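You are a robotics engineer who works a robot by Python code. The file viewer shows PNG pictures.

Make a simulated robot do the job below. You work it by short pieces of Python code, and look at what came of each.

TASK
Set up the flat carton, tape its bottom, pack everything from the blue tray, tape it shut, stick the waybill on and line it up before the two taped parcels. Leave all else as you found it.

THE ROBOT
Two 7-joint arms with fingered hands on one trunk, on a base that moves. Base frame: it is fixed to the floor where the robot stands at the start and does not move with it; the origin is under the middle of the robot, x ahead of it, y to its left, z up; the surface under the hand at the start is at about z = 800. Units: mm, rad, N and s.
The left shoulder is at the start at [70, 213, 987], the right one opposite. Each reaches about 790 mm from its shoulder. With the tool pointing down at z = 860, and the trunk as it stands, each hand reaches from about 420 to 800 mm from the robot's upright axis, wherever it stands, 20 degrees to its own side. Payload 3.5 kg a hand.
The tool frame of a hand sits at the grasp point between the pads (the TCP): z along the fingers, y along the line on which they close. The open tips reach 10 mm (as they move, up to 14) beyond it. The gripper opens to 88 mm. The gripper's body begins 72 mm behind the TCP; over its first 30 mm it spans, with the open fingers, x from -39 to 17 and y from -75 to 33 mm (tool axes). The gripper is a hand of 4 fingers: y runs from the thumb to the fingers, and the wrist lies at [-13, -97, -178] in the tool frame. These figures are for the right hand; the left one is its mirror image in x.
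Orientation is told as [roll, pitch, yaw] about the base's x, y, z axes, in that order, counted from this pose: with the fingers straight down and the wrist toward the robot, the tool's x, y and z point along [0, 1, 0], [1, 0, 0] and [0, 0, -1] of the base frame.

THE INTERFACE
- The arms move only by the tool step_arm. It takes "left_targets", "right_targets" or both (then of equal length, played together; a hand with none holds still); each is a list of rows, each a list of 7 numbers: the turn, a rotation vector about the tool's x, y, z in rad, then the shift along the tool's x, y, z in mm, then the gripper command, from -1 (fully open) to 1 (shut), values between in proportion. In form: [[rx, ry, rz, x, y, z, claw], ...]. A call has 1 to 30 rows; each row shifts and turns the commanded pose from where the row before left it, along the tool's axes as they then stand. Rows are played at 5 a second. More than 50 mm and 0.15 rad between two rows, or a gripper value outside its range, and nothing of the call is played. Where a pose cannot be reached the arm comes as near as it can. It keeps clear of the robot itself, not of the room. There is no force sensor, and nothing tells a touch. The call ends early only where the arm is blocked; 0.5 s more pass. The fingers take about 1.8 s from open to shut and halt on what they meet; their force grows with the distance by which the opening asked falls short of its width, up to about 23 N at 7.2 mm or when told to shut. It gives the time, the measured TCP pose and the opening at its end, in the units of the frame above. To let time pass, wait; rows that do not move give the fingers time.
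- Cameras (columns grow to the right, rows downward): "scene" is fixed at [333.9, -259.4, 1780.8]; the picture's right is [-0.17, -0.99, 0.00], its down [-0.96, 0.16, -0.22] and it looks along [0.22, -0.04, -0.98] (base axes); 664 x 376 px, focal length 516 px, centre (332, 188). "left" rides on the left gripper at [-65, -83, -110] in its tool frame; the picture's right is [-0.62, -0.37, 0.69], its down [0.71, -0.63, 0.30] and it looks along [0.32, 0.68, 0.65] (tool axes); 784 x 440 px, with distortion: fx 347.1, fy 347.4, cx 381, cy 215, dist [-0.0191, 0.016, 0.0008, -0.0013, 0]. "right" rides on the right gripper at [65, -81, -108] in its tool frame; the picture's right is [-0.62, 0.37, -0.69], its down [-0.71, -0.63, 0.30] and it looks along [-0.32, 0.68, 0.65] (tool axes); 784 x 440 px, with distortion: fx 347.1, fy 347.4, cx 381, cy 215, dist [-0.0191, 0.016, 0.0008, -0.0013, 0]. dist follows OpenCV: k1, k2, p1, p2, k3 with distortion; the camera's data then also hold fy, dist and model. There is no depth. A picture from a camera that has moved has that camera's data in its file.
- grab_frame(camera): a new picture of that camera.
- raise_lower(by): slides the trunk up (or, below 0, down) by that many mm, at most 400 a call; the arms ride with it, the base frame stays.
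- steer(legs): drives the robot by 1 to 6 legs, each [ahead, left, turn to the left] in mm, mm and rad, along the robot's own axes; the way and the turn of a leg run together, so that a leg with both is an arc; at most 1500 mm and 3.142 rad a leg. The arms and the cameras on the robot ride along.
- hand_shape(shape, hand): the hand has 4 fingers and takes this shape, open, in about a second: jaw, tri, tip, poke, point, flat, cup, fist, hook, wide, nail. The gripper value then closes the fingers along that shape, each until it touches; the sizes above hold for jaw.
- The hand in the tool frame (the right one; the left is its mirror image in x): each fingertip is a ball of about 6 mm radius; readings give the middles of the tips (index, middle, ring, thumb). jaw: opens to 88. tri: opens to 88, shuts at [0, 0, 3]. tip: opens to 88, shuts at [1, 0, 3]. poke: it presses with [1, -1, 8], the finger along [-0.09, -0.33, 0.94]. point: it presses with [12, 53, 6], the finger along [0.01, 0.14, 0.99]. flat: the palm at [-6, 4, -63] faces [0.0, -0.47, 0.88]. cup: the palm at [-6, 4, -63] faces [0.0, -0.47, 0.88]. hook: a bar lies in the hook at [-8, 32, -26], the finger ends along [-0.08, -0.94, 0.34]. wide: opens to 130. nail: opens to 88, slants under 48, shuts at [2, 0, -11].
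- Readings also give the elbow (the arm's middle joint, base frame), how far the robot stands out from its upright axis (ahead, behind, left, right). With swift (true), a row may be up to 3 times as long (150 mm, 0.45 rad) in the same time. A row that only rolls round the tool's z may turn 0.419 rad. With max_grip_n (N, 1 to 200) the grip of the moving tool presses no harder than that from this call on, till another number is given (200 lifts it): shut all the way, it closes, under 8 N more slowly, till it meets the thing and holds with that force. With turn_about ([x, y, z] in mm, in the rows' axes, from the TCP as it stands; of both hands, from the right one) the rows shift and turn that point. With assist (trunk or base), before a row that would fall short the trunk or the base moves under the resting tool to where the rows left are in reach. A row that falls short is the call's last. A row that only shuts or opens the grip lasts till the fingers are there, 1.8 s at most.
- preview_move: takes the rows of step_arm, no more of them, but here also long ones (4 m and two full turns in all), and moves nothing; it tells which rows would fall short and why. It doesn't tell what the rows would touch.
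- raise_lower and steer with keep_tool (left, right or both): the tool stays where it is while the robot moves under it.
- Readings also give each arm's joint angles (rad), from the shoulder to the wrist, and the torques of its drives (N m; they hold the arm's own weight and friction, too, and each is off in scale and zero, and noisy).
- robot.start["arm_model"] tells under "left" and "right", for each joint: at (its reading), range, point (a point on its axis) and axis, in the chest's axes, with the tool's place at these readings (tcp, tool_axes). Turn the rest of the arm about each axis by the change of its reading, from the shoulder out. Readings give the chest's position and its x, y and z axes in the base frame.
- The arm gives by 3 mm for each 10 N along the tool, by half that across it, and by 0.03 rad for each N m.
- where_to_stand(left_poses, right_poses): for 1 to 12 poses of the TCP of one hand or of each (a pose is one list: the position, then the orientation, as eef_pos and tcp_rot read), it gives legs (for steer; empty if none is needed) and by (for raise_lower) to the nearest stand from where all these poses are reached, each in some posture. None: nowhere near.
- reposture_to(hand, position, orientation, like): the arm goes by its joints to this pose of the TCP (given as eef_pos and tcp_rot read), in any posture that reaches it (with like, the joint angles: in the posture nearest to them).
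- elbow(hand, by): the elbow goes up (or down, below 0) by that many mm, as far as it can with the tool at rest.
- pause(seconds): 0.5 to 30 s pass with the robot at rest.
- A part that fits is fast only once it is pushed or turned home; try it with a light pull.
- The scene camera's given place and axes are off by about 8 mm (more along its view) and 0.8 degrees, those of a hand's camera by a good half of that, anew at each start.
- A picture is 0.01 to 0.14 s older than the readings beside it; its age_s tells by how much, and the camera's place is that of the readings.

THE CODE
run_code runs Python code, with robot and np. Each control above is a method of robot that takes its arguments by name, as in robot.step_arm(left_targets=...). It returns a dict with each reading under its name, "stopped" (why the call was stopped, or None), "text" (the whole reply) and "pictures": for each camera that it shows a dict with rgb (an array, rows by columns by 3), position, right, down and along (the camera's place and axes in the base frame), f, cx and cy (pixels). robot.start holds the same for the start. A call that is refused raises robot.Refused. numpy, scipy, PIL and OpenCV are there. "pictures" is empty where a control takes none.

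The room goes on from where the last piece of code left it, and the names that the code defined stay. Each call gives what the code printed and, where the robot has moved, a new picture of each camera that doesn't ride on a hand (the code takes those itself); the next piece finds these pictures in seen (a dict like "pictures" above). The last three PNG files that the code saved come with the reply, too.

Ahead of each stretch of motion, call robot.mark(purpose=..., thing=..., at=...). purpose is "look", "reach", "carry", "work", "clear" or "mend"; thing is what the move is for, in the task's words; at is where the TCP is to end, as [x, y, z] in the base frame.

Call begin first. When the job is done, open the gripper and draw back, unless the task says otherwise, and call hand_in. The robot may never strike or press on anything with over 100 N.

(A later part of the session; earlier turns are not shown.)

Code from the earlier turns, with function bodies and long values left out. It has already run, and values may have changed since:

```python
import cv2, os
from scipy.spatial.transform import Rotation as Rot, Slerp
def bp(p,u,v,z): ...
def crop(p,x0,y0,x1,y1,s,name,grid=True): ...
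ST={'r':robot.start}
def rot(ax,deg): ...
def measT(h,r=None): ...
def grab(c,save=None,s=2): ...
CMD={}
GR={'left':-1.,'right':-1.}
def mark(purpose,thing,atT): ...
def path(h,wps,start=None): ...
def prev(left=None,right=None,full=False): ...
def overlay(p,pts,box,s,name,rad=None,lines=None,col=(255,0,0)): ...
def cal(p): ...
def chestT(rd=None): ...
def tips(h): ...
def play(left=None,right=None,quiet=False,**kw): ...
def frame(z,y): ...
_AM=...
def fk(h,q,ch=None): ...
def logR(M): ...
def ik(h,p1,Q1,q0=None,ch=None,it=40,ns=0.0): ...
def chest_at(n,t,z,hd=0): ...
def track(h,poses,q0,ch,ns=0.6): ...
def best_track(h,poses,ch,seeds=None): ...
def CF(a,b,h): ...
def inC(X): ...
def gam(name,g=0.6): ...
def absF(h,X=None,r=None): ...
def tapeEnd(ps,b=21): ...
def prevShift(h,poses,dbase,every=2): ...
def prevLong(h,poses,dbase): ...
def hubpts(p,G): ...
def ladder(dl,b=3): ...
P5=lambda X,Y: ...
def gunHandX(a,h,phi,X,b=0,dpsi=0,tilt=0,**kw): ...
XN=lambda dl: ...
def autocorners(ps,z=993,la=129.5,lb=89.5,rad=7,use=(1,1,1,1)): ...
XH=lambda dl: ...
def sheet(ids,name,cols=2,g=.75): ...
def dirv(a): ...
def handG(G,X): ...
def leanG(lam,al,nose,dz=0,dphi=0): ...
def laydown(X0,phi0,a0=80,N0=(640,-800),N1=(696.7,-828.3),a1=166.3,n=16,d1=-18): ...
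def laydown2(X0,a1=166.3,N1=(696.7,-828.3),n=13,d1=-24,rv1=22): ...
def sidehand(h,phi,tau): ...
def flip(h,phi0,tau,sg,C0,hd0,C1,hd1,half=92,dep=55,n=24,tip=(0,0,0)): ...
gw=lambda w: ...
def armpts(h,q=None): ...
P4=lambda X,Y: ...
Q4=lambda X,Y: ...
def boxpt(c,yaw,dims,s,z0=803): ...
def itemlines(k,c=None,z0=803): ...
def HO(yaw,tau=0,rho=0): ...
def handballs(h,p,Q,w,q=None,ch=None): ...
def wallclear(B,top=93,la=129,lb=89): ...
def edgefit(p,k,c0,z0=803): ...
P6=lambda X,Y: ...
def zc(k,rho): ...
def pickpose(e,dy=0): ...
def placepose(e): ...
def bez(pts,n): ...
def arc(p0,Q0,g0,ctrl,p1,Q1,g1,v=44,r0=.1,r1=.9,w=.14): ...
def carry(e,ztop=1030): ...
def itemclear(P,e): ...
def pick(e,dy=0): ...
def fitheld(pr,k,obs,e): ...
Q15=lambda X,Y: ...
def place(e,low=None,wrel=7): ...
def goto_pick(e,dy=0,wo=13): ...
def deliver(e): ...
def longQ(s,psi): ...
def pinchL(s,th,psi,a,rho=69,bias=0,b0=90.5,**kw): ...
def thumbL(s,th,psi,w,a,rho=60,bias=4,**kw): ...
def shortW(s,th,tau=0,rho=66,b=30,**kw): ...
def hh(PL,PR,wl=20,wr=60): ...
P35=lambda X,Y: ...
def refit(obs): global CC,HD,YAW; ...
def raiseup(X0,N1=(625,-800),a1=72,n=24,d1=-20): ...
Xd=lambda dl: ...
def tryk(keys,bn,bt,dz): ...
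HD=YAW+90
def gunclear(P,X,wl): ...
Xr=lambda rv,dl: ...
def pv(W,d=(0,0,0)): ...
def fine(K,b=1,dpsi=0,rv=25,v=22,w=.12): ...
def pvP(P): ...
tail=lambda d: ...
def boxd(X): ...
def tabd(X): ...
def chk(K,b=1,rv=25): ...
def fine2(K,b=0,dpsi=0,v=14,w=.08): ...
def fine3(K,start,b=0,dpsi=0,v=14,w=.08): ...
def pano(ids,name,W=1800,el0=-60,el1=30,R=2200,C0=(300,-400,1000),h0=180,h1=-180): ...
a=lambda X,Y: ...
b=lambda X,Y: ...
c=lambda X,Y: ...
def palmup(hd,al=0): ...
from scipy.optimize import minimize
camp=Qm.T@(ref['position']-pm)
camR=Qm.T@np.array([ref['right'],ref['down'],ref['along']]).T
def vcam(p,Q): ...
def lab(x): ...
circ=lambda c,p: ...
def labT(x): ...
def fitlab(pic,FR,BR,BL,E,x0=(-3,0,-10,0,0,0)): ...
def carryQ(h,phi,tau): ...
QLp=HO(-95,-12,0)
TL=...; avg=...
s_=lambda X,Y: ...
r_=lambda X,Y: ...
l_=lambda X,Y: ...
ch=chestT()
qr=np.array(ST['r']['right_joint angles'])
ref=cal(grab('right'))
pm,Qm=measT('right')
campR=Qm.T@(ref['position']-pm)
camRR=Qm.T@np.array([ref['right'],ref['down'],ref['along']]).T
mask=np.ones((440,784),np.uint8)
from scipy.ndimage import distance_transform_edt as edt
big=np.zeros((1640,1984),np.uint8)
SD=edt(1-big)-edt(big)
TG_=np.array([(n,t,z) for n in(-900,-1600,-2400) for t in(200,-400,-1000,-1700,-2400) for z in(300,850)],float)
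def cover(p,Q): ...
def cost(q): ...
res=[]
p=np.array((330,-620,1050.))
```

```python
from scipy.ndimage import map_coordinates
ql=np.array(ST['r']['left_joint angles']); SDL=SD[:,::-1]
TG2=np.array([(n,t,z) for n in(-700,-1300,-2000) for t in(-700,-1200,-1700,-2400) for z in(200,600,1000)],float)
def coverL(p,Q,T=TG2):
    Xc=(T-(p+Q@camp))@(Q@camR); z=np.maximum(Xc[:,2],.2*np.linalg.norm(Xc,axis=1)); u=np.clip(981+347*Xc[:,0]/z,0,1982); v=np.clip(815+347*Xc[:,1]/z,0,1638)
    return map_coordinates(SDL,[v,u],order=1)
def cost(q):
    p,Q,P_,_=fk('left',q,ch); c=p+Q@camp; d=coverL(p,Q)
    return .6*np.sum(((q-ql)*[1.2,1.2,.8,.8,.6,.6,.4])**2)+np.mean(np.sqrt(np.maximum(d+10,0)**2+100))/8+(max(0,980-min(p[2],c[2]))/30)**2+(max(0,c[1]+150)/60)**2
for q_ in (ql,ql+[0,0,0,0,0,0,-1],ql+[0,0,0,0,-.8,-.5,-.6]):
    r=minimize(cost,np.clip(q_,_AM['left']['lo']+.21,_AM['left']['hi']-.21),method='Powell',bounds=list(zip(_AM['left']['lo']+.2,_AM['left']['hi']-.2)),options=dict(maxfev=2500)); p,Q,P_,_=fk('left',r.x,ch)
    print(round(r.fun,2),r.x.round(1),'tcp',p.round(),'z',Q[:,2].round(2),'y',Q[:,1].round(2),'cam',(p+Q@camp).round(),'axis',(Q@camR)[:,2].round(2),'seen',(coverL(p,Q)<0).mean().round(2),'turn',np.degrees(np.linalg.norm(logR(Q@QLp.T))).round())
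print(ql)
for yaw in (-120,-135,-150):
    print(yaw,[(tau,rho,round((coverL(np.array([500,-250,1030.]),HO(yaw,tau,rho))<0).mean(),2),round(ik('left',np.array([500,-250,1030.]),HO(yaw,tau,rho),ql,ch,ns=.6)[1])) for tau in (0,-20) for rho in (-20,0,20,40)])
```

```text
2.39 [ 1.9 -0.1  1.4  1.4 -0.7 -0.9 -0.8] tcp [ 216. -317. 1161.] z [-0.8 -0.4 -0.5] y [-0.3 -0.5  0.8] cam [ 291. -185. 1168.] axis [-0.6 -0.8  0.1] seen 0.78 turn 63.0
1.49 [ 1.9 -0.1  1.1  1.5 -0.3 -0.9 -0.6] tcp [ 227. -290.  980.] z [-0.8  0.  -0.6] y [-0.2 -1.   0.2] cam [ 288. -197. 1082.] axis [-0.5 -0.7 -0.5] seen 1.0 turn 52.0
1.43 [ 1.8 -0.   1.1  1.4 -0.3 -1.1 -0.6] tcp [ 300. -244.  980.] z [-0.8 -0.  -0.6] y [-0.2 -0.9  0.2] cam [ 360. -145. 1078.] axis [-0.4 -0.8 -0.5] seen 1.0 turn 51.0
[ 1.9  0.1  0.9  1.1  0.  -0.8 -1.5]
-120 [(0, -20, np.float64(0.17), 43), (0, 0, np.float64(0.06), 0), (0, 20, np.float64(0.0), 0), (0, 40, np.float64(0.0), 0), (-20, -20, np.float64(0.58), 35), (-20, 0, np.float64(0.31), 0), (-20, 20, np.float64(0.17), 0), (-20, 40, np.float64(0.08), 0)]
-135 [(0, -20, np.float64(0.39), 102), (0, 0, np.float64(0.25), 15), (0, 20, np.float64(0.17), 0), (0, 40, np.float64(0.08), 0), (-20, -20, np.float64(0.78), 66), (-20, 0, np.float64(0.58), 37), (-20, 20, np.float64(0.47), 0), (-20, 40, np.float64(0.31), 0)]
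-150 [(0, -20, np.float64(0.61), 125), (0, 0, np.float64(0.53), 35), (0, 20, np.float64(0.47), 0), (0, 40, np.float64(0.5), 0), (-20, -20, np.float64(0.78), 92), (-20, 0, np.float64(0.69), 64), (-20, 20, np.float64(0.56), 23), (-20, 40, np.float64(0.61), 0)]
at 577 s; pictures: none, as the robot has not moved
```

```python
QD=HO(-106,0,0)
def dab(a,w,b=47,hl=22): return [dict(p=CF(a,b,hl),R=QD,g=gw(w),v=24,w=.1),dict(p=CF(a,b,4),n=2),dict(n=2),dict(p=CF(a,b,hl-2),n=1)]
PLh=path('left',[dict(d=(0,0,14),n=1),dict(p=CF(41,47,24),R=QD,g=gw(38),n=4)]+dab(41,38)[1:]+dab(-2,38)+dab(-45,38))
QRs=rot('z',HD)@sidehand('right',120,10)
PR=path('right',[dict(p=CF(-90,130,100),v=30),dict(p=CF(-10,260,110),R=QRs,g=gw(50),v=30,w=.11)])
o=track('right',PR,np.array(ST['r']['right_joint angles']),chestT()); print(o[1:],o[0][-1].round(1),len(PLh),len(PR),hh(PLh,PR,38,30)); r=prev(PLh,PR)
if 'every row is in reach' in r['text']:
    k=len(PLh)-1
    mark('work','press the waybill down',PLh[-1][0]); play(PLh[:k],PR); print(inC(tips('left')),absF('left'))
    ps=avg('scene'); pl=cal(grab('left')); overlay(ps,None,(280,150,440,330),6,'s.png',lines=TL); crop(pl,0,0,784,440,2,'l.png')
```

```text
(111.88473643548856, np.float64(0.0), (5, 4)) [ 2.2 -0.1 -0.2  2.5  1.5  2.  -2.7] 24 23 89.56297889455132
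right hand would fall short: row 6, 7, 8, 9, 10, 11, 12, 13, 14, 15, 16, 17, 18, 19, 20, 21, 22, 23 (row 6: joint 4 at its end (1 is at the shoulder); short by 4.0 mm and 0.052 rad; another posture of the arm reaches the last pose; with assist the robot looks for a place from which the rows are in reach)
left fingertips at the last pose, as now bent (base frame): [[397.0, -285.0, 919.0], [408.0, -293.0, 920.0], [420.0, -301.0, 923.0], [410.0, -274.0, 920.0]]
right fingertips at the last pose, as now bent (base frame): [[319.0, -473.0, 1011.0], [312.0, -470.0, 999.0], [306.0, -467.0, 987.0], [297.0, -463.0, 1019.0]]
at 577 s; pictures: scene
```

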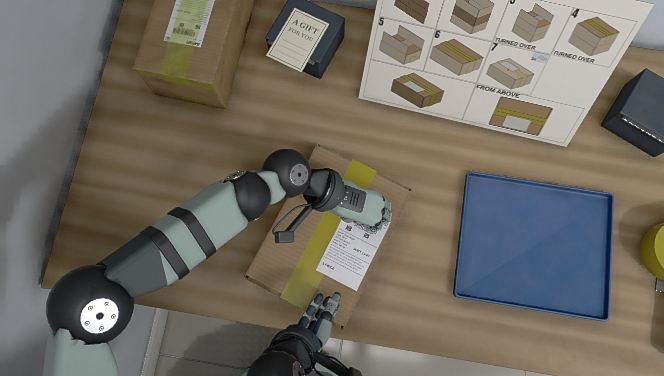

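```python
PR=path('right',[dict(p=CF(-25,135,65),R=palmup(HD,20),v=28),dict(p=CF(55,240,90),R=palmup(HD+20,12),v=28),dict(p=CF(70,290,100),R=QRs,g=gw(50),v=30,w=.11)])
o=track('right',PR,np.array(ST['r']['right_joint angles']),chestT()); print(o[1:],[q.round(1).tolist() for q in o[0][::4]],o[0][-1].round(1),len(PLh),len(PR),hh(PLh,PR,38,30)); r=prev(PLh,PR)
```

```text
(88.57211211690316, np.float64(0.0), (6, 7)) [[2.5, -0.0, 1.1, 2.2, 1.1, -0.2, -2.3], [2.5, 0.3, 0.9, 2.3, 1.0, 0.1, -2.6], [2.8, -0.4, -0.4, 2.3, -0.5, 0.2, -3.0], [2.6, -0.4, -0.2, 2.5, 0.0, 0.9, -3.0], [1.9, -0.4, -0.8, 2.3, 1.2, 2.0, -1.8], [1.7, -0.4, -1.0, 2.1, 0.7, 2.0, -2.3], [1.2, -0.4, -1.8, 2.0, -0.2, 2.0, -2.9]] [ 1.2 -0.4 -1.8  2.  -0.2  2.  -2.9] 24 25 53.724968588114976
right hand would fall short: row 8, 9, 11, 12, 13, 14, 15, 16, 17, 18, 19, 20, 21, 22, 23, 24, 25 (row 8: joint 7 at its end (1 is at the shoulder); short by 25.0 mm and 0.07 rad; another posture of the arm reaches the last pose; with assist the robot looks for a place from which the rows are in reach)
left fingertips at the last pose, as now bent (base frame): [[397.0, -285.0, 919.0], [408.0, -293.0, 920.0], [420.0, -301.0, 923.0], [410.0, -274.0, 920.0]]
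right fingertips at the last pose, as now bent (base frame): [[364.0, -545.0, 1002.0], [358.0, -542.0, 990.0], [352.0, -539.0, 977.0], [343.0, -536.0, 1009.0]]
at 577 s; pictures: scene
```

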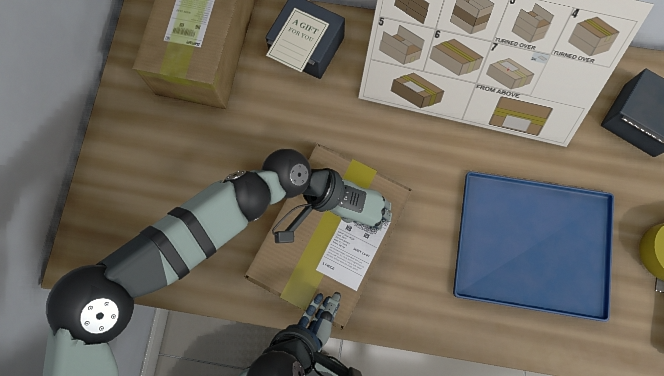

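```python
PR=path('right',[dict(p=CF(-25,135,65),R=palmup(HD-8,22),v=28),dict(p=CF(60,245,85),R=palmup(HD-20,18),v=30),dict(p=(560,-480,1010),R=palmup(-50,15),g=gw(40),v=30,w=.11)])
o=track('right',PR,np.array(ST['r']['right_joint angles']),chestT()); print(o[1:],o[0][-1].round(1),len(PLh),len(PR),hh(PLh,PR,38,30)); r=prev(PLh,PR)
if 'every row is in reach' in r['text']:
    k=len(PLh)-1
    mark('work','press the waybill down',PLh[-1][0]); play(PLh[:k],PR); print(inC(tips('left')),absF('left'))
    ps=avg('scene'); pl=cal(grab('left')); overlay(ps,None,(280,150,440,330),6,'s.png',lines=TL); crop(pl,0,0,784,440,2,'l.png'); pr=cal(grab('right','r.png'))
```

```text
(0.041379214915584155, np.float64(0.2695085547868219), (12, 7)) [ 2.6  0.3  0.2  1.8  0.8 -0.2 -2.7] 24 14 49.77308648625227
every row is in reach
left fingertips at the last pose, as now bent (base frame): [[397.0, -285.0, 919.0], [408.0, -293.0, 920.0], [420.0, -301.0, 923.0], [410.0, -274.0, 920.0]]
right fingertips at the last pose, as now bent (base frame): [[369.0, -637.0, 997.0], [382.0, -631.0, 998.0], [394.0, -625.0, 998.0], [375.0, -640.0, 1021.0]]
left [ 475.7 -135.1  915.1] rpy [   0.3    0.  -106.1] w 37.2 jaw elb [ 335.9  152.4 1232.5]  err [ 1.7 -1.7  7.6] [-0.1 -0.3 -0.1]
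right [ 559.2 -476.  1009.1] rpy [  0.6  75.3 130.9] w 38.5 jaw elb [ 261.3 -422.4 1290.3]  err [-0.8  4.  -0.9] [-0.3 -0.1  0.4]
t 582.1 base [5.301, -84.506, 0.009] chest z 1095.5 stopped None
[[-47.2  72.8   9.1]
 [-33.   73.6   9.1]
 [-19.   72.1  11.6]
 [-44.2  22.9   8.1]] [  1.2   0.3 -11.9]
at 582 s; pictures: scene, s.png, l.png, r.png
```

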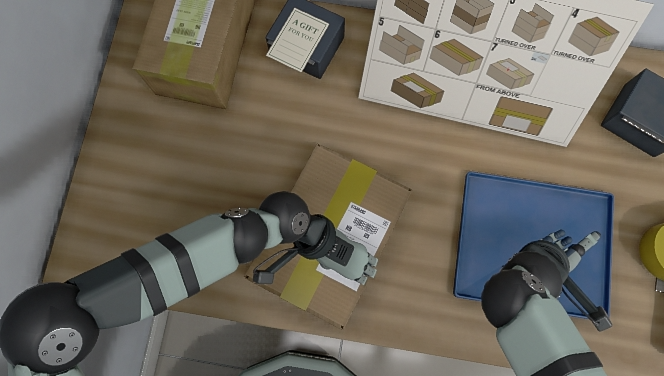

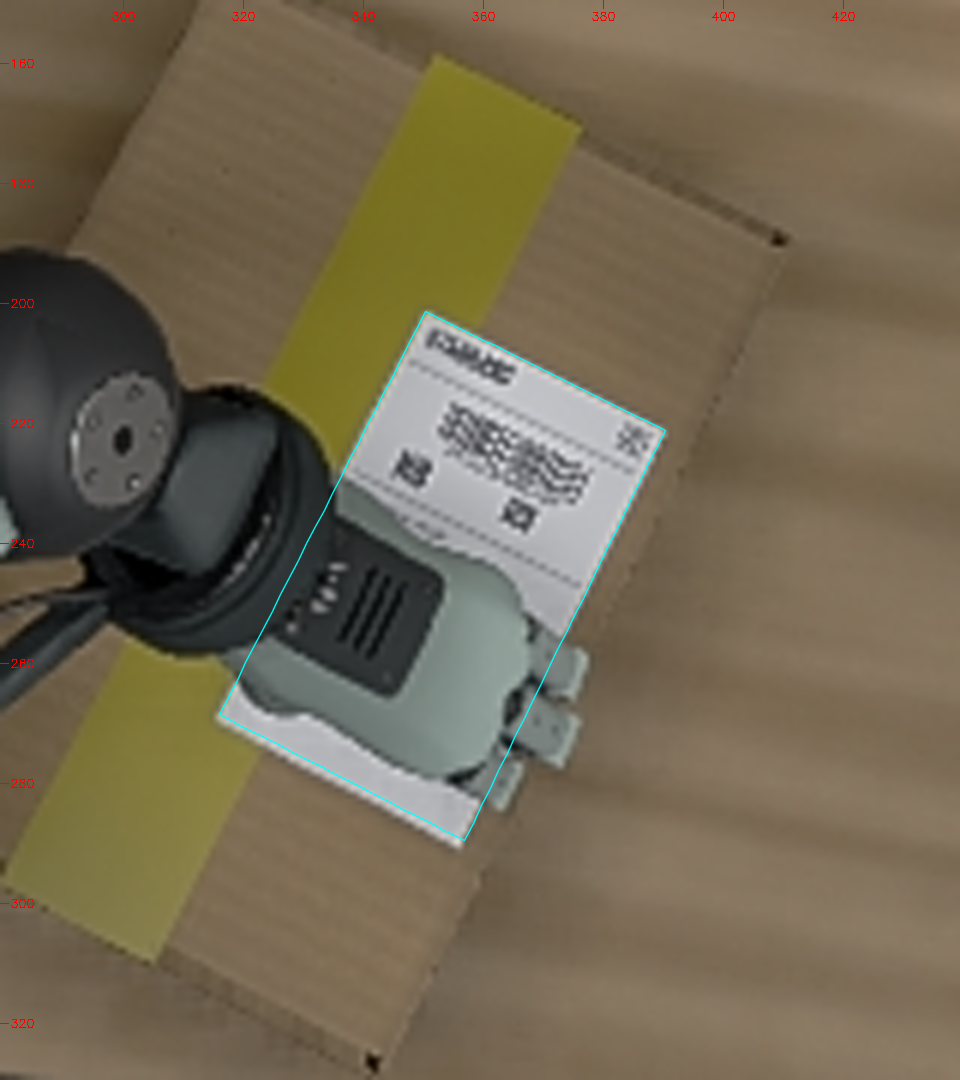

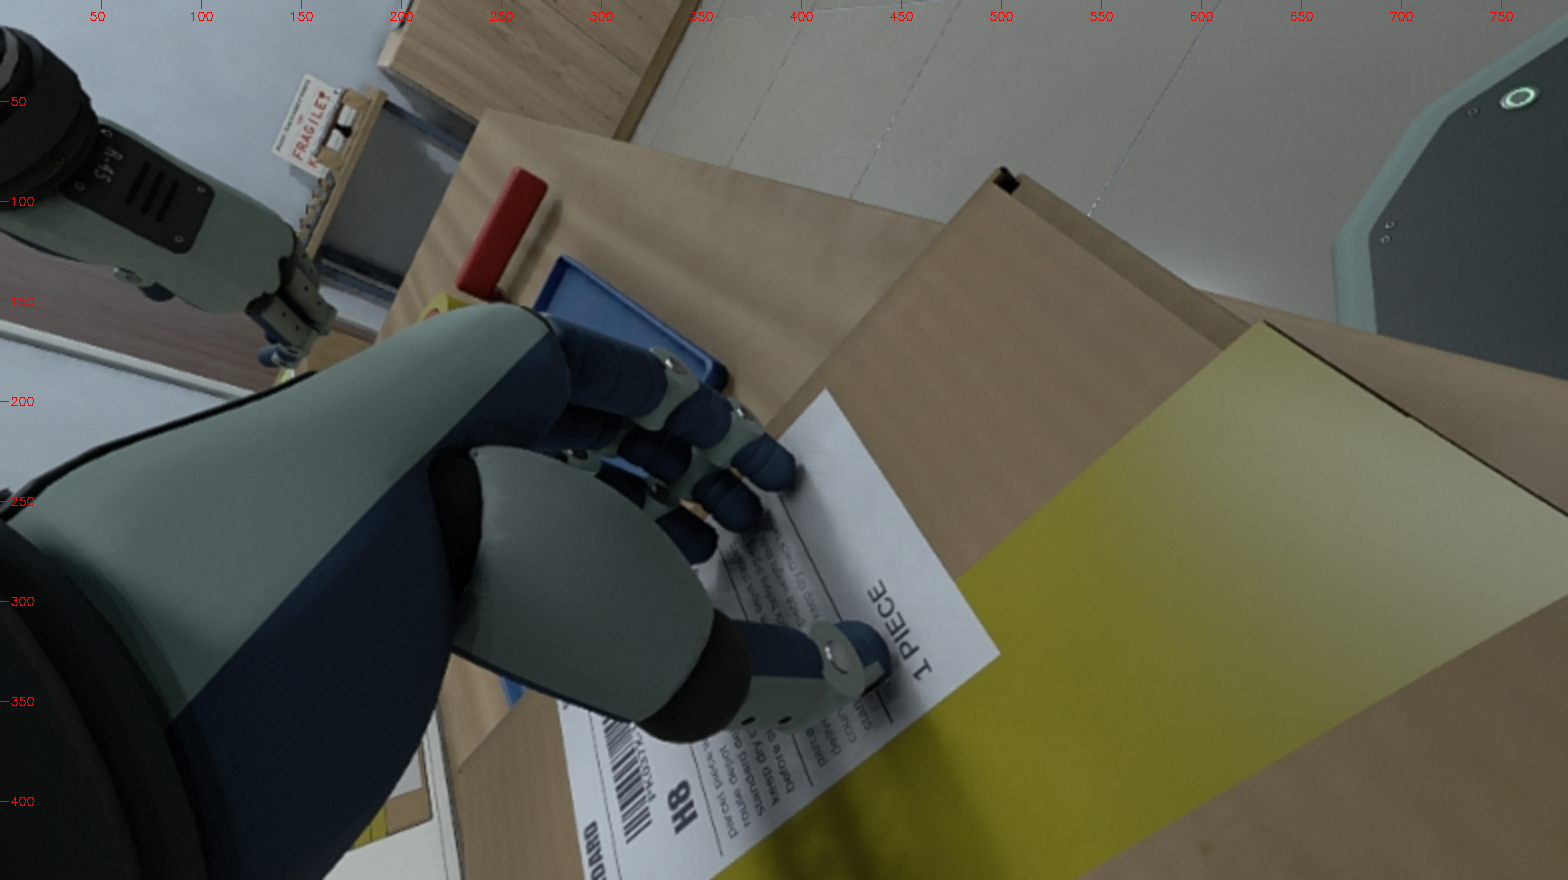

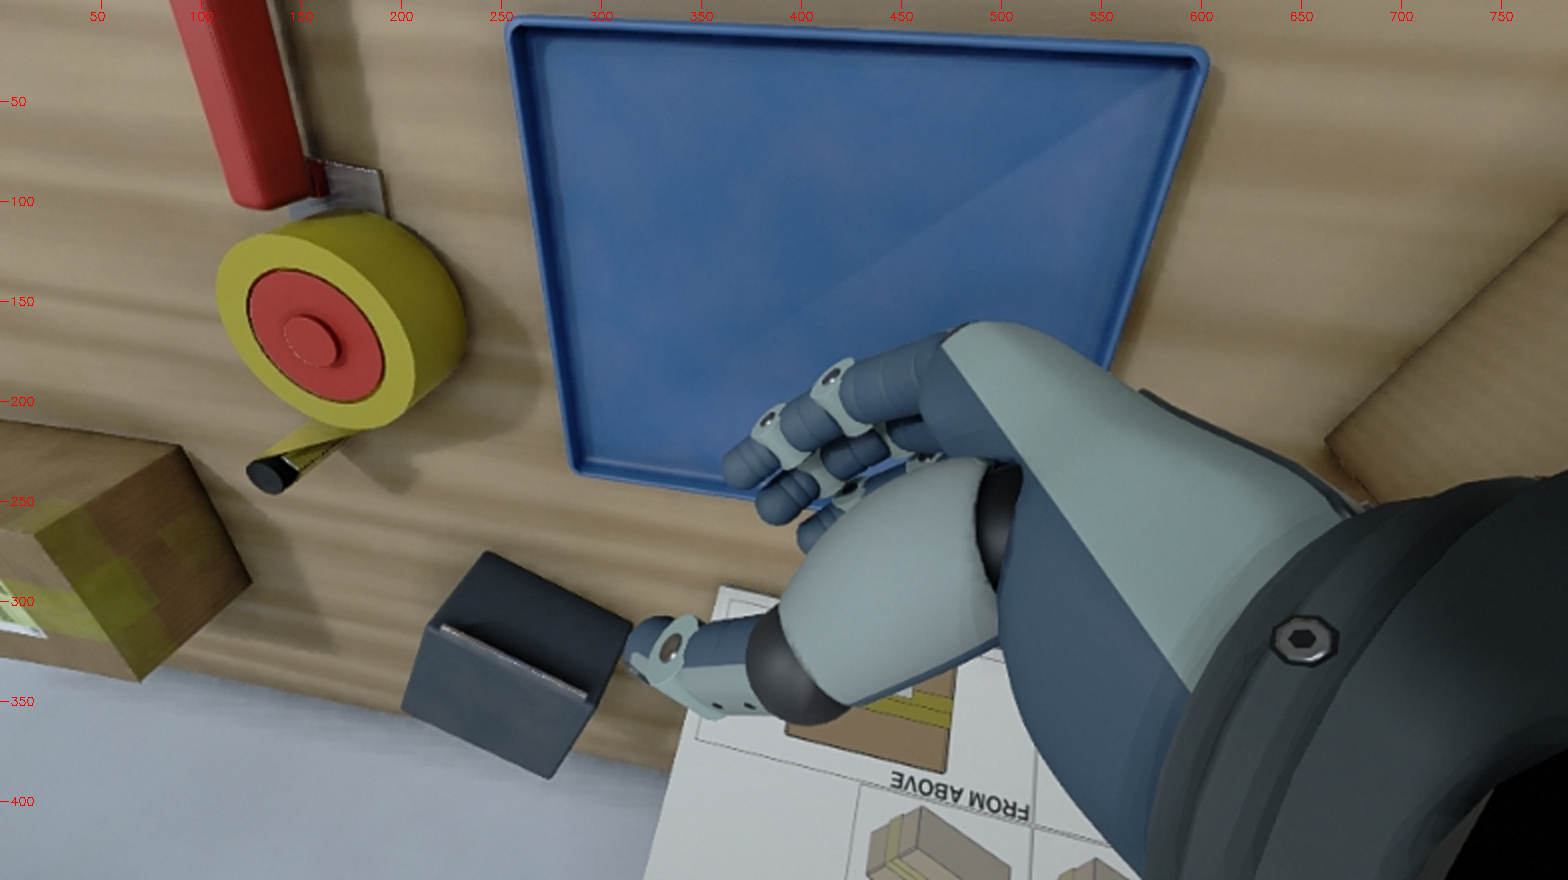

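```python
PLh=path('left',[dict(p=CF(-45,47,22),n=2),dict(p=CF(-2,47,22),g=gw(4),n=4)]+dab(-2,4)[1:]+dab(-45,4))
QK=frame(np.array([-.8,0,-.6]),np.array([-.2,-.95,.25])); pK=np.array([310,-260,990.])
PK=path('left',[dict(d=(-10,-5,35),n=2),dict(p=pK,R=QK,v=30,w=.12,g=gw(40))],start=PLh[-1])
print((coverL(pK,QK)<0).mean(),len(PLh),len(PK),hh(PK,[(*CMD['right'],0)],30,40)); r=prev(PLh+PK)
if 'every row is in reach' in r['text']:
    mark('work','press the waybill down',PLh[-1][0]); play(PLh,quiet=True); mark('look','two taped parcels',pK); play(PK)
    ps=avg('scene'); pl=avg('left'); overlay(ps,None,(280,150,440,330),5,'s.png',lines=TL); crop(pl,0,0,784,440,2,'l.png')
```

```text
0.9444444444444444 18 10 127.54566361283645
every row is in reach
left fingertips at the last pose, as now bent (base frame): [[192.0, -365.0, 997.0], [198.0, -372.0, 986.0], [206.0, -379.0, 978.0], [219.0, -326.0, 980.0]]
left [ 309.8 -258.7  986.4] rpy [ -51.7  -15.  -101.3] w 38.6 jaw elb [ 373.1   99.4 1125.9]  err [-0.2  1.3 -3.6] [-0.2  0.1  0.2]
right [ 560.5 -476.7 1009.4] rpy [  0.6  75.3 131. ] w 38.5 jaw elb [ 266.3 -422.3 1292.2]  err [ 0.5  3.3 -0.6] [-0.3 -0.1  0.5]
t 589.3 base [5.301, -84.506, 0.009] chest z 1093.2 stopped None
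at 589 s; pictures: scene, s.png, l.png
```

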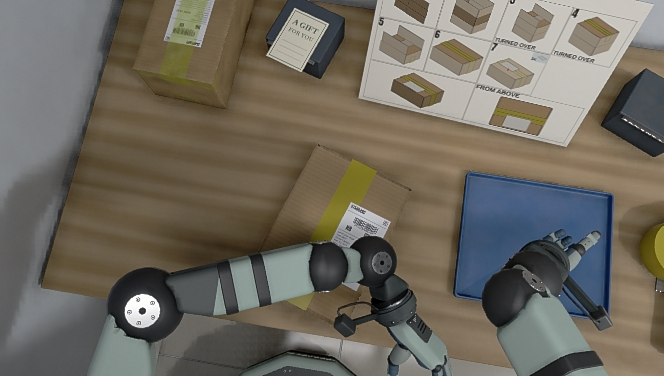

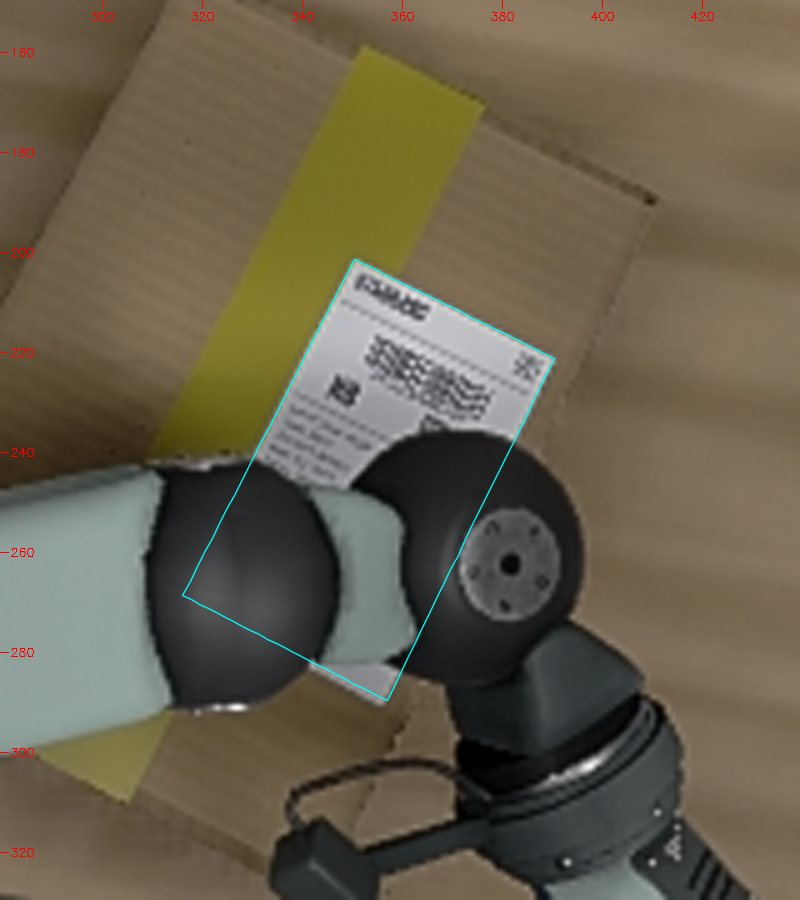

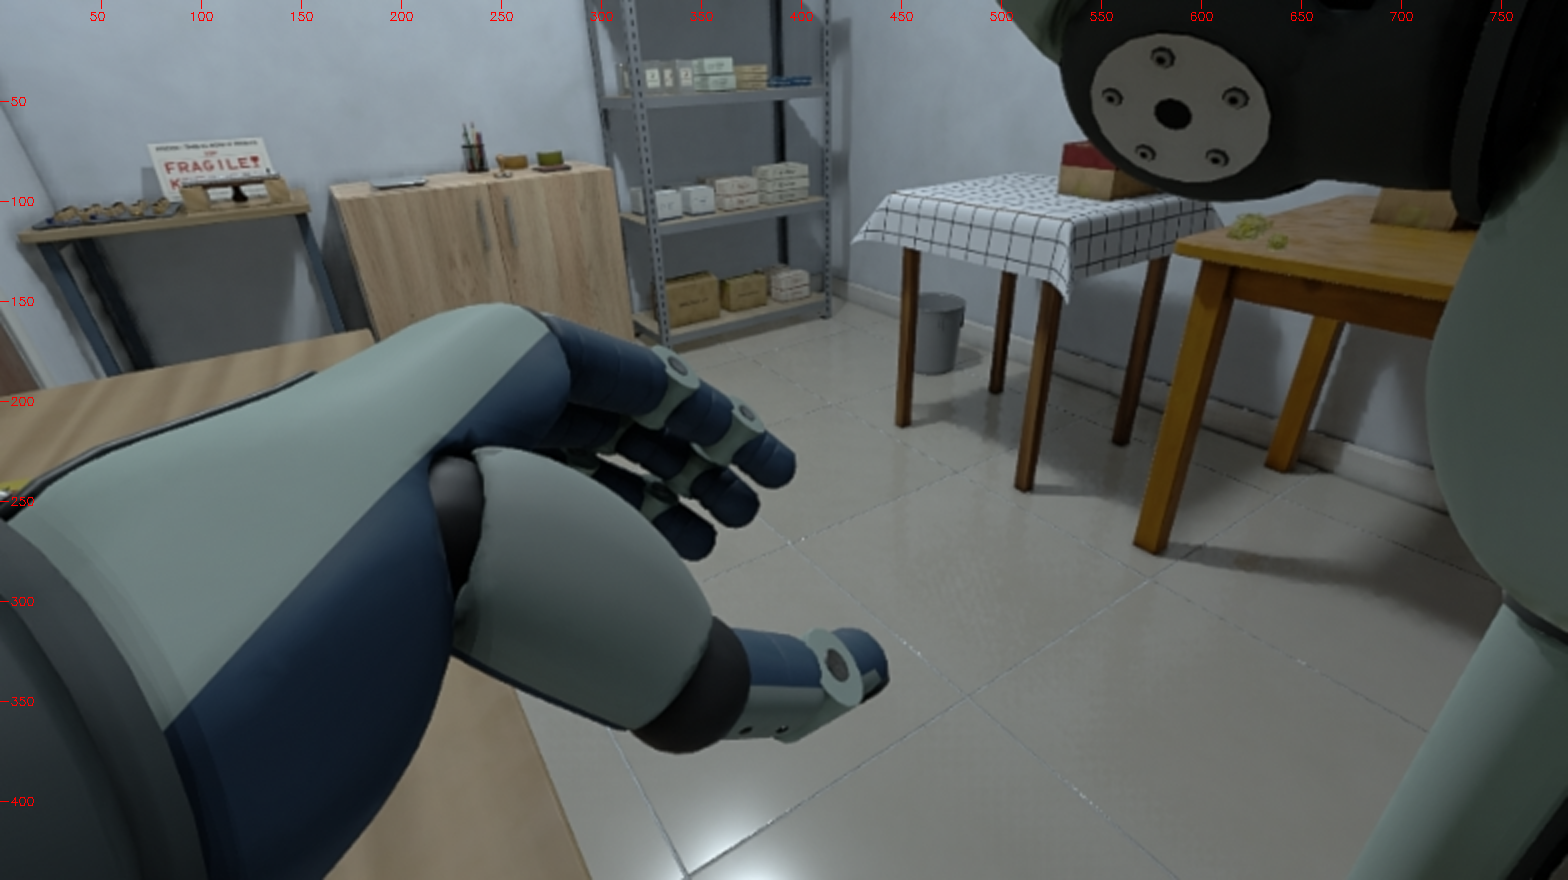

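```python
BACK=pl['id']; crop(pl,500,50,760,160,6,'l.png'); gam('l.png',.75)
for nm,q in dict(legF=(575,276),legB=(640,235),cl1=(452,213),cl2=(512,245),cl3=(561,222),cl4=(498,196),wall=(690,245),wall2=(424,146)).items(): print(nm,bp(pl,*q,0).round())
X=bp(pl,575,276,0)
for z in (700,720,740,760,780,800,820): print(z,bp(pl,588,122,z).round(),bp(pl,668,98,z).round(),bp(pl,722,145,z).round(),'parcel',bp(pl,686,111,z).round(),bp(pl,726,114,z).round())
print(pl['position'])
```

```text
legF [-1127.  -815.     0.]
legB [-1784.  -816.     0.]
cl1 [-1116. -1672.     0.]
cl2 [-1111. -1177.     0.]
cl3 [-1571. -1172.     0.]
cl4 [-1570. -1671.     0.]
wall [-1881.  -612.     0.]
wall2 [-1968. -3019.     0.]
700 [-1252.  -985.   700.] [-2131. -1015.   700.] [-1238.  -513.   700.] parcel [-1792.  -810.   700.] [-1825.  -673.   700.]
720 [-1166.  -942.   720.] [-1998.  -970.   720.] [-1153.  -494.   720.] parcel [-1678.  -776.   720.] [-1709.  -645.   720.]
740 [-1080.  -898.   740.] [-1866.  -925.   740.] [-1068.  -476.   740.] parcel [-1564.  -742.   740.] [-1593.  -618.   740.]
760 [-994. -855.  760.] [-1734.  -880.   760.] [-983. -457.  760.] parcel [-1449.  -707.   760.] [-1477.  -591.   760.]
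780 [-909. -811.  780.] [-1602.  -835.   780.] [-898. -438.  780.] parcel [-1335.  -673.   780.] [-1361.  -564.   780.]
800 [-823. -768.  800.] [-1470.  -790.   800.] [-813. -420.  800.] parcel [-1221.  -639.   800.] [-1245.  -537.   800.]
820 [-737. -724.  820.] [-1338.  -744.   820.] [-727. -401.  820.] parcel [-1107.  -604.   820.] [-1129.  -510.   820.]
[ 375.7 -159.5 1079.4]
at 589 s; pictures: l.png
```

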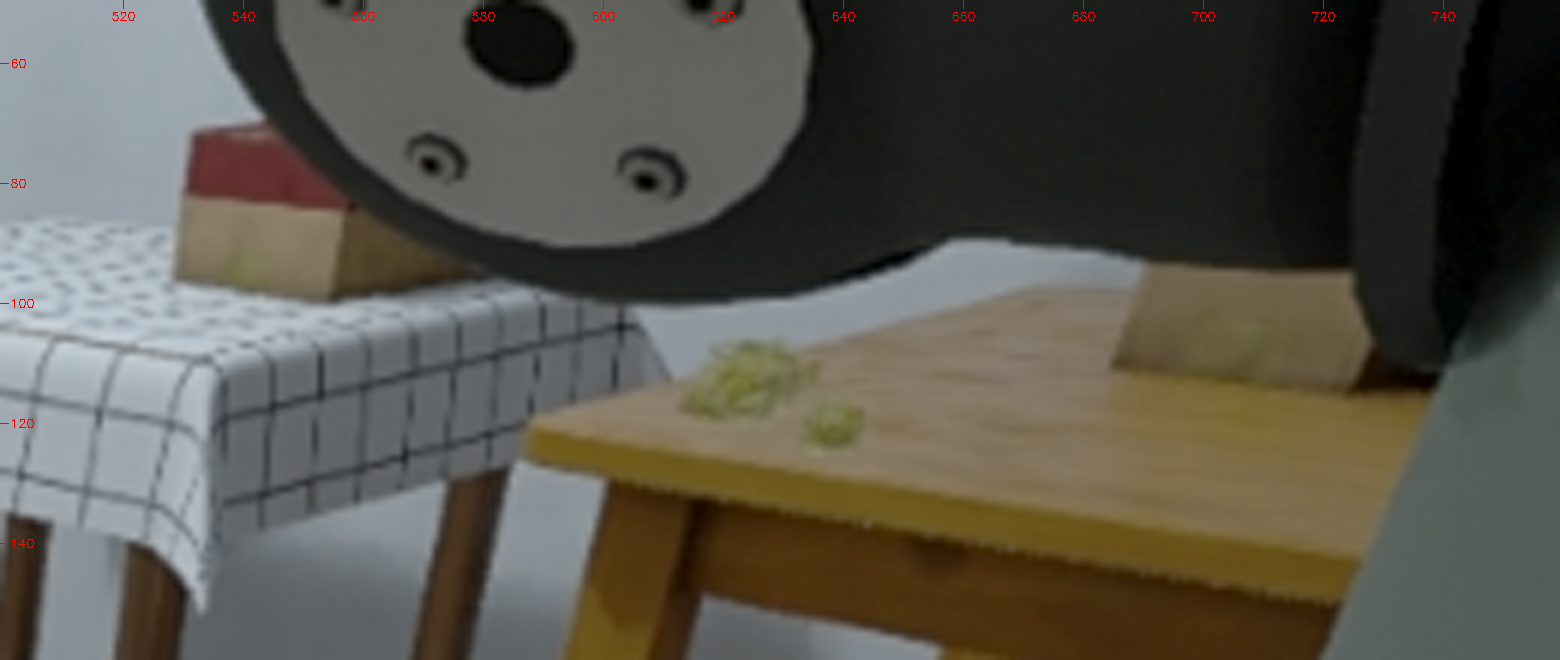

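```python
ql=np.array(ST['r']['left_joint angles']); qr=np.array(ST['r']['right_joint angles']); print(ql,qr)
def gripP(h,phi,tau,half,dep=40,lift=0):
    s=1 if h=='right' else -1; return (CF(0,s*half,-dep+lift),rot('z',HD)@sidehand(h,phi,tau),1)
for n_,t_,z_,hd_ in [(9,-88,1093,0),(9,-88,1020,0),(40,-60,1093,-8)]:
  ch=chest_at(n_,t_,z_,hd_)
  for phi in (90,105,120):
    for h in ('left','right'):
        P=[gripP(h,phi,3,135,lift=60),gripP(h,phi,3,135),gripP(h,phi,3,96),gripP(h,phi,3,96,lift=60)]
        o=best_track(h,P,ch)
        if o is None: print(n_,t_,z_,phi,h,None); continue
        A=fk(h,o[0][2],ch)[2]; print(n_,t_,z_,phi,h,'margin %.2f'%o[2],o[3],o[0][2].round(1),'j6',A[5].round(),'j5',A[4].round(),'elb',A[3].round())
```

```text
[ 1.7 -0.   1.3  1.3  0.1 -1.1 -0.9] [ 2.5  0.5  0.5  1.8  1.1 -0.  -2.9]
9 -88 1093 90 left margin 0.71 (1, 4) [ 1.   0.7  1.8  1.2  0.  -0.9 -0.5] j6 [534. 190. 851.] j5 [475. 222. 877.] elb [282. 295. 963.]
9 -88 1093 90 right margin 0.42 (0, 4) [ 1.3  0.9  0.9  1.9 -1.   0.1 -0.5] j6 [ 362. -341.  851.] j5 [ 311. -392.  847.] elb [ 254. -526. 1016.]
9 -88 1093 105 left margin 0.78 (1, 4) [ 1.1  0.7  1.7  1.2  0.2 -0.8 -0.4] j6 [533. 190. 874.] j5 [480. 225. 908.] elb [285. 304. 981.]
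9 -88 1093 105 right margin 0.38 (0, 4) [ 1.6  0.8  0.4  2.  -1.   0.3 -0.1] j6 [ 362. -341.  874.] j5 [ 321. -400.  878.] elb [ 290. -506. 1072.]
9 -88 1093 120 left margin 0.82 (1, 4) [ 1.3  0.7  1.3  1.3 -0.  -0.7  0.1] j6 [539. 188. 896.] j5 [484. 223. 927.] elb [ 304.  306. 1030.]
9 -88 1093 120 right margin 0.35 (0, 4) [ 1.8  0.7  0.2  2.  -1.   0.3  0.3] j6 [ 368. -342.  896.] j5 [ 334. -404.  912.] elb [ 307. -487. 1118.]
9 -88 1020 90 left margin 0.90 (1, 4) [ 1.3  0.8  1.3  1.4 -0.4 -0.7 -0.1] j6 [534. 190. 851.] j5 [473. 228. 857.] elb [293. 317. 956.]
9 -88 1020 90 right margin 0.27 (0, 4) [ 1.7  0.9  0.5  2.1 -1.   0.3 -0.4] j6 [ 362. -341.  851.] j5 [ 319. -398.  844.] elb [ 269. -526. 1020.]
9 -88 1020 105 left margin 0.96 (1, 4) [ 1.4  0.8  1.3  1.4 -0.2 -0.7  0. ] j6 [533. 190. 874.] j5 [476. 230. 891.] elb [292. 324. 977.]
9 -88 1020 105 right margin 0.25 (0, 4) [ 2.   0.8  0.2  2.1 -1.   0.4  0. ] j6 [ 362. -341.  874.] j5 [ 326. -403.  878.] elb [ 289. -501. 1076.]
9 -88 1020 120 left margin 0.97 (1, 4) [ 1.5  0.8  1.3  1.4  0.1 -0.7  0.2] j6 [539. 188. 896.] j5 [484. 226. 924.] elb [296. 324. 995.]
9 -88 1020 120 right margin 0.24 (0, 4) [ 2.1  0.7  0.1  2.2 -0.9  0.4  0.4] j6 [ 368. -342.  896.] j5 [ 336. -405.  915.] elb [ 289. -483. 1119.]
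40 -60 1093 90 left margin 0.86 (3, 4) [ 1.   1.   1.5  1.5 -0.4 -0.6 -0.3] j6 [534. 190. 851.] j5 [478. 233. 865.] elb [330. 343. 992.]
40 -60 1093 90 right margin 0.43 (0, 4) [ 1.2  0.9  0.9  1.9 -0.9  0.1 -0.5] j6 [ 362. -341.  851.] j5 [ 308. -388.  849.] elb [ 231. -521. 1012.]
40 -60 1093 105 left margin 0.80 (3, 4) [ 1.1  1.   1.4  1.6 -0.2 -0.6 -0.2] j6 [533. 190. 874.] j5 [483. 236. 897.] elb [ 330.  351. 1012.]
40 -60 1093 105 right margin 0.40 (3, 4) [ 1.6  0.7  0.4  2.  -1.   0.2 -0.1] j6 [ 362. -341.  874.] j5 [ 318. -397.  879.] elb [ 280. -496. 1076.]
40 -60 1093 120 left margin 0.80 (3, 4) [ 1.6  0.9  0.8  1.6 -0.5 -0.5  0.3] j6 [539. 188. 896.] j5 [492. 238. 919.] elb [ 364.  331. 1077.]
40 -60 1093 120 right margin 0.37 (0, 4) [ 1.8  0.6  0.3  2.  -0.9  0.3  0.3] j6 [ 368. -342.  896.] j5 [ 330. -402.  913.] elb [ 295. -480. 1119.]
at 589 s; pictures: none, as the robot has not moved
```

```python
ch=chestT(); PHI=110
def jpath(h,q0,q1,g0,g1,p1=None,Q1=None,bump=np.zeros(3),v=40,w=.135):
    S=np.linspace(0,1,121); F=[fk(h,q0+(q1-q0)*s,ch)[:2] for s in S]
    pa,Qa=CMD[h]; d0=pa-F[0][0]; d1=(p1-F[-1][0]) if p1 is not None else 0; r0=logR(Qa@F[0][1].T); r1=logR(Q1@F[-1][1].T) if Q1 is not None else np.zeros(3)
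    F=[(p+d0*(1-s)+d1*s+np.array(bump)*np.sin(np.pi*s),Rot.from_rotvec(r0*(1-s)+r1*s).as_matrix()@Q) for (p,Q),s in zip(F,S)]
    c=np.r_[0,np.cumsum([max(np.linalg.norm(b[0]-a[0])/v,np.linalg.norm(logR(b[1]@a[1].T))/w) for a,b in zip(F,F[1:])])]; n=int(np.ceil(c[-1]))
    I=[int(np.argmin(np.abs(c-c[-1]*k/n))) for k in range(1,n+1)]
    return [(F[i][0],F[i][1],g0+(g1-g0)*S[i]) for i in I]
AP={}
for h,q0 in (('left',ql),('right',qr)):
    P=[gripP(h,PHI,3,150,lift=90),gripP(h,PHI,3,125),gripP(h,PHI,3,96)]; o=best_track(h,P,ch); q1=o[0][0]
    A=jpath(h,q0,q1,GR[h],gw(50),P[0][0],P[0][1],bump=(0,0,20),w=.125); A+=path(h,[dict(p=P[1][0],v=25)],start=A[-1]); AP[h]=A
    t_=track(h,A,q0,ch); print(h,q1.round(1),len(A),t_[1:],[p.round().astype(int).tolist() for p,_,_ in A[::3]])
    print('   box',[round(min(boxd(c)-r for c,r in handballs(h,p,Q,50,q,ch))) for (p,Q,_),q in zip(A,t_[0])],'low',[round(min(c[2]-r for c,r in handballs(h,p,Q,50,q,ch))) for (p,Q,_),q in zip(A,t_[0])][::3])
print(hh(AP['left'],AP['right'],50,50)); r=prev(AP['left'],AP['right'])
```

```text
left [ 1.5  0.9  1.3  1.3 -0.1 -0.8  0.1] 18 (0.0002725308252083816, np.float64(0.44665648258171575), (0, 2)) [[335, -250, 996], [406, -209, 1008], [469, -153, 1007], [525, -79, 990], [566, 6, 964], [574, 28, 908]]
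   box [100, 99, 98, 95, 93, 81, 75, 69, 63, 51, 40, 31, 28, 51, 42, 35, 29, 23] low [978, 985, 978, 955, 918, 859]
right [ 2.2  0.9 -0.1  2.2 -1.   0.2  0.1] 37 (0.04677634675187001, np.float64(0.2685812620160659), (32, 4)) [[562, -473, 993], [561, -450, 950], [554, -421, 914], [542, -386, 886], [529, -351, 868], [515, -315, 861], [504, -285, 863], [495, -259, 873], [489, -242, 891], [486, -234, 913], [485, -237, 938], [487, -239, 931], [493, -221, 864]]
   box [196, 185, 176, 164, 154, 145, 136, 127, 120, 112, 103, 95, 86, 78, 72, 65, 61, 56, 53, 50, 45, 41, 36, 34, 32, 30, 31, 33, 36, 40, 44, 47, 51, 42, 35, 29, 23] low [953, 915, 885, 864, 854, 850, 849, 859, 870, 884, 899, 881, 814]
107.66097103621107
every row is in reach
left fingertips at the last pose, as now bent (base frame): [[563.0, -189.0, 859.0], [559.0, -187.0, 846.0], [556.0, -182.0, 832.0], [524.0, -156.0, 871.0]]
right fingertips at the last pose, as now bent (base frame): [[418.0, -380.0, 859.0], [414.0, -378.0, 846.0], [409.0, -377.0, 832.0], [375.0, -352.0, 872.0]]
at 589 s; pictures: scene
```

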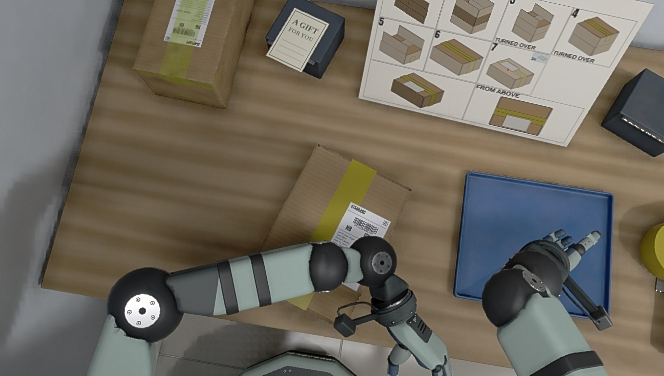

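```python
def jpath2(h,q0,q1,g0,g1,p1,Q1,bump=np.zeros(3),v=40,w=.14,ex=1.):
    S=np.linspace(0,1,161); F=[fk(h,q0+(q1-q0)*s,ch)[1] for s in S]; pa,Qa=CMD[h]; r0=logR(Qa@F[0].T); r1=logR(Q1@F[-1].T)
    F=[(pa+(p1-pa)*np.array([s,s,s**ex])+np.array(bump)*np.sin(np.pi*s),Rot.from_rotvec(r0*(1-s)+r1*s).as_matrix()@Q) for Q,s in zip(F,S)]
    c=np.r_[0,np.cumsum([max(np.linalg.norm(b[0]-a[0])/v,np.linalg.norm(logR(b[1]@a[1].T))/w) for a,b in zip(F,F[1:])])]; n=int(np.ceil(c[-1]))
    I=[int(np.argmin(np.abs(c-c[-1]*k/n))) for k in range(1,n+1)]
    return [(F[i][0],F[i][1],g0+(g1-g0)*S[i]) for i in I]
DEP=37
h='right'; Pg=[gripP(h,PHI,3,140,DEP,lift=12),gripP(h,PHI,3,116,DEP)]; q1=best_track(h,Pg,ch)[0][0]
A=jpath2(h,qr,q1,GR[h],gw(50),Pg[0][0],Pg[0][1],bump=(10,0,-10),w=.128); A+=path(h,[dict(p=Pg[1][0],v=14)],start=A[-1]); AP[h]=A
h='left'; A=AP[h][:-4]; A=A+path(h,[dict(p=gripP(h,PHI,3,116,DEP)[0],R=gripP(h,PHI,3,116)[1],g=gw(50),v=18)],start=A[-1]); AP[h]=A
for h,q0 in (('left',ql),('right',qr)):
    A=AP[h]; t_=track(h,A,q0,ch); print(h,len(A),t_[1:],t_[0][-1].round(1),[p.round().astype(int).tolist() for p,_,_ in A[::4]], 'maxstep',max(np.linalg.norm(logR(b[1]@a[1].T)) for a,b in zip(A,A[1:])).round(3))
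    print('   box',[round(min(boxd(c)-r for c,r in handballs(h,p,Q,50,q,ch))) for (p,Q,_),q in zip(A,t_[0])],'low',[round(min(c[2]-r for c,r in handballs(h,p,Q,50,q,ch))) for (p,Q,_),q in zip(A,t_[0])][::3])
print(hh(AP['left'],AP['right'],50,50)); r=prev(AP['left'],AP['right'])
```

```text
left 20 (0.0002725308252083816, np.float64(0.44665648258171575), (0, 2)) [ 1.1  0.8  1.6  1.2  0.2 -0.8 -0.2] [[335, -250, 996], [427, -193, 1009], [507, -107, 997], [566, 6, 964], [572, 24, 910]] maxstep 0.126
   box [100, 99, 98, 95, 93, 81, 75, 69, 63, 51, 40, 31, 28, 51, 42, 37, 31, 25, 20, 14] low [978, 985, 978, 955, 918, 875, 831]
right 34 (0.04194280905137736, np.float64(0.26810904655198264), (0, 7)) [ 1.4  1.1  0.8  2.  -0.7  0.2 -0.1] [[558, -471, 1004], [552, -434, 980], [545, -401, 959], [538, -370, 941], [529, -341, 925], [519, -312, 911], [508, -285, 899], [497, -257, 887], [492, -224, 872]] maxstep 0.141
   box [200, 192, 181, 172, 164, 158, 152, 148, 141, 135, 129, 125, 121, 117, 114, 108, 103, 98, 92, 88, 83, 78, 75, 70, 67, 63, 59, 55, 51, 47, 43, 38, 26, 14] low [965, 951, 941, 934, 928, 917, 904, 892, 875, 859, 838, 817]
117.06710429208522
every row is in reach
left fingertips at the last pose, as now bent (base frame): [[557.0, -197.0, 862.0], [553.0, -194.0, 849.0], [551.0, -190.0, 836.0], [518.0, -163.0, 874.0]]
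right fingertips at the last pose, as now bent (base frame): [[424.0, -373.0, 862.0], [419.0, -371.0, 848.0], [415.0, -370.0, 835.0], [380.0, -345.0, 875.0]]
at 589 s; pictures: scene
```

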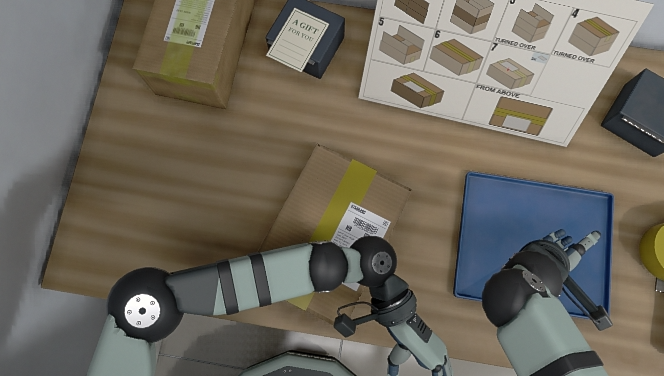

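```python
mark('reach','carton',Pg[1][0]); ok=play(AP['left'],AP['right'],max_grip_n=23)
print(inC(tips('left')),inC(tips('right')),armpts('right'),armpts('left'))
ps=avg('scene'); overlay(ps,None,(200,120,480,376),4,'s.png',lines=TL+[[CF(132,92,0),CF(132,-92,0),CF(-132,-92,0),CF(-132,92,0),CF(132,92,0)]]); pr=cal(grab('right','r.png')); pl=cal(grab('left','l.png'))
```

```text
left [568.2   9.9 865.9] rpy [-90.9  19.8 -21.1] w 49.2 jaw elb [289.  314.4 994.8]  err [ 1.2  2.  -0.6] [ 0.1 -0.2 -0.1]
right [ 497.  -211.5  865.7] rpy [ 90.8  19.9 -14.7] w 50.2 jaw elb [ 223.5 -551.6 1043.9]  err [ 1.3  1.4 -0.8] [-0.3  0.   0.1]
t 597.4 base [5.301, -84.506, 0.009] chest z 1092.3 stopped None
[[  31.9 -113.3  -43.2]
 [  26.3 -113.8  -56.4]
 [  22.  -115.8  -69.7]
 [ -28.8 -118.6  -26.6]] [[ 29.6 108.6 -43.6]
 [ 26.5 109.9 -57.1]
 [ 21.8 110.8 -69.4]
 [-28.1 113.4 -27.6]] {'elb': array([ 224.3, -553. , 1046.8]), 'j5': array([ 310.1, -412. ,  896.1]), 'j6': array([ 357.7, -358.2,  887.2]), 'j7': array([ 399.2, -323.8,  876.6]), 'cam': array([ 414.1, -303.1,  956.1])} {'elb': array([290.2, 314.6, 997. ]), 'j5': array([487.9, 242.8, 921.5]), 'j6': array([542.3, 210.8, 886.3]), 'j7': array([555.8, 158.5, 875.8]), 'cam': array([555.8, 133.1, 955.4])}
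at 597 s; pictures: scene, s.png, r.png, l.png
```

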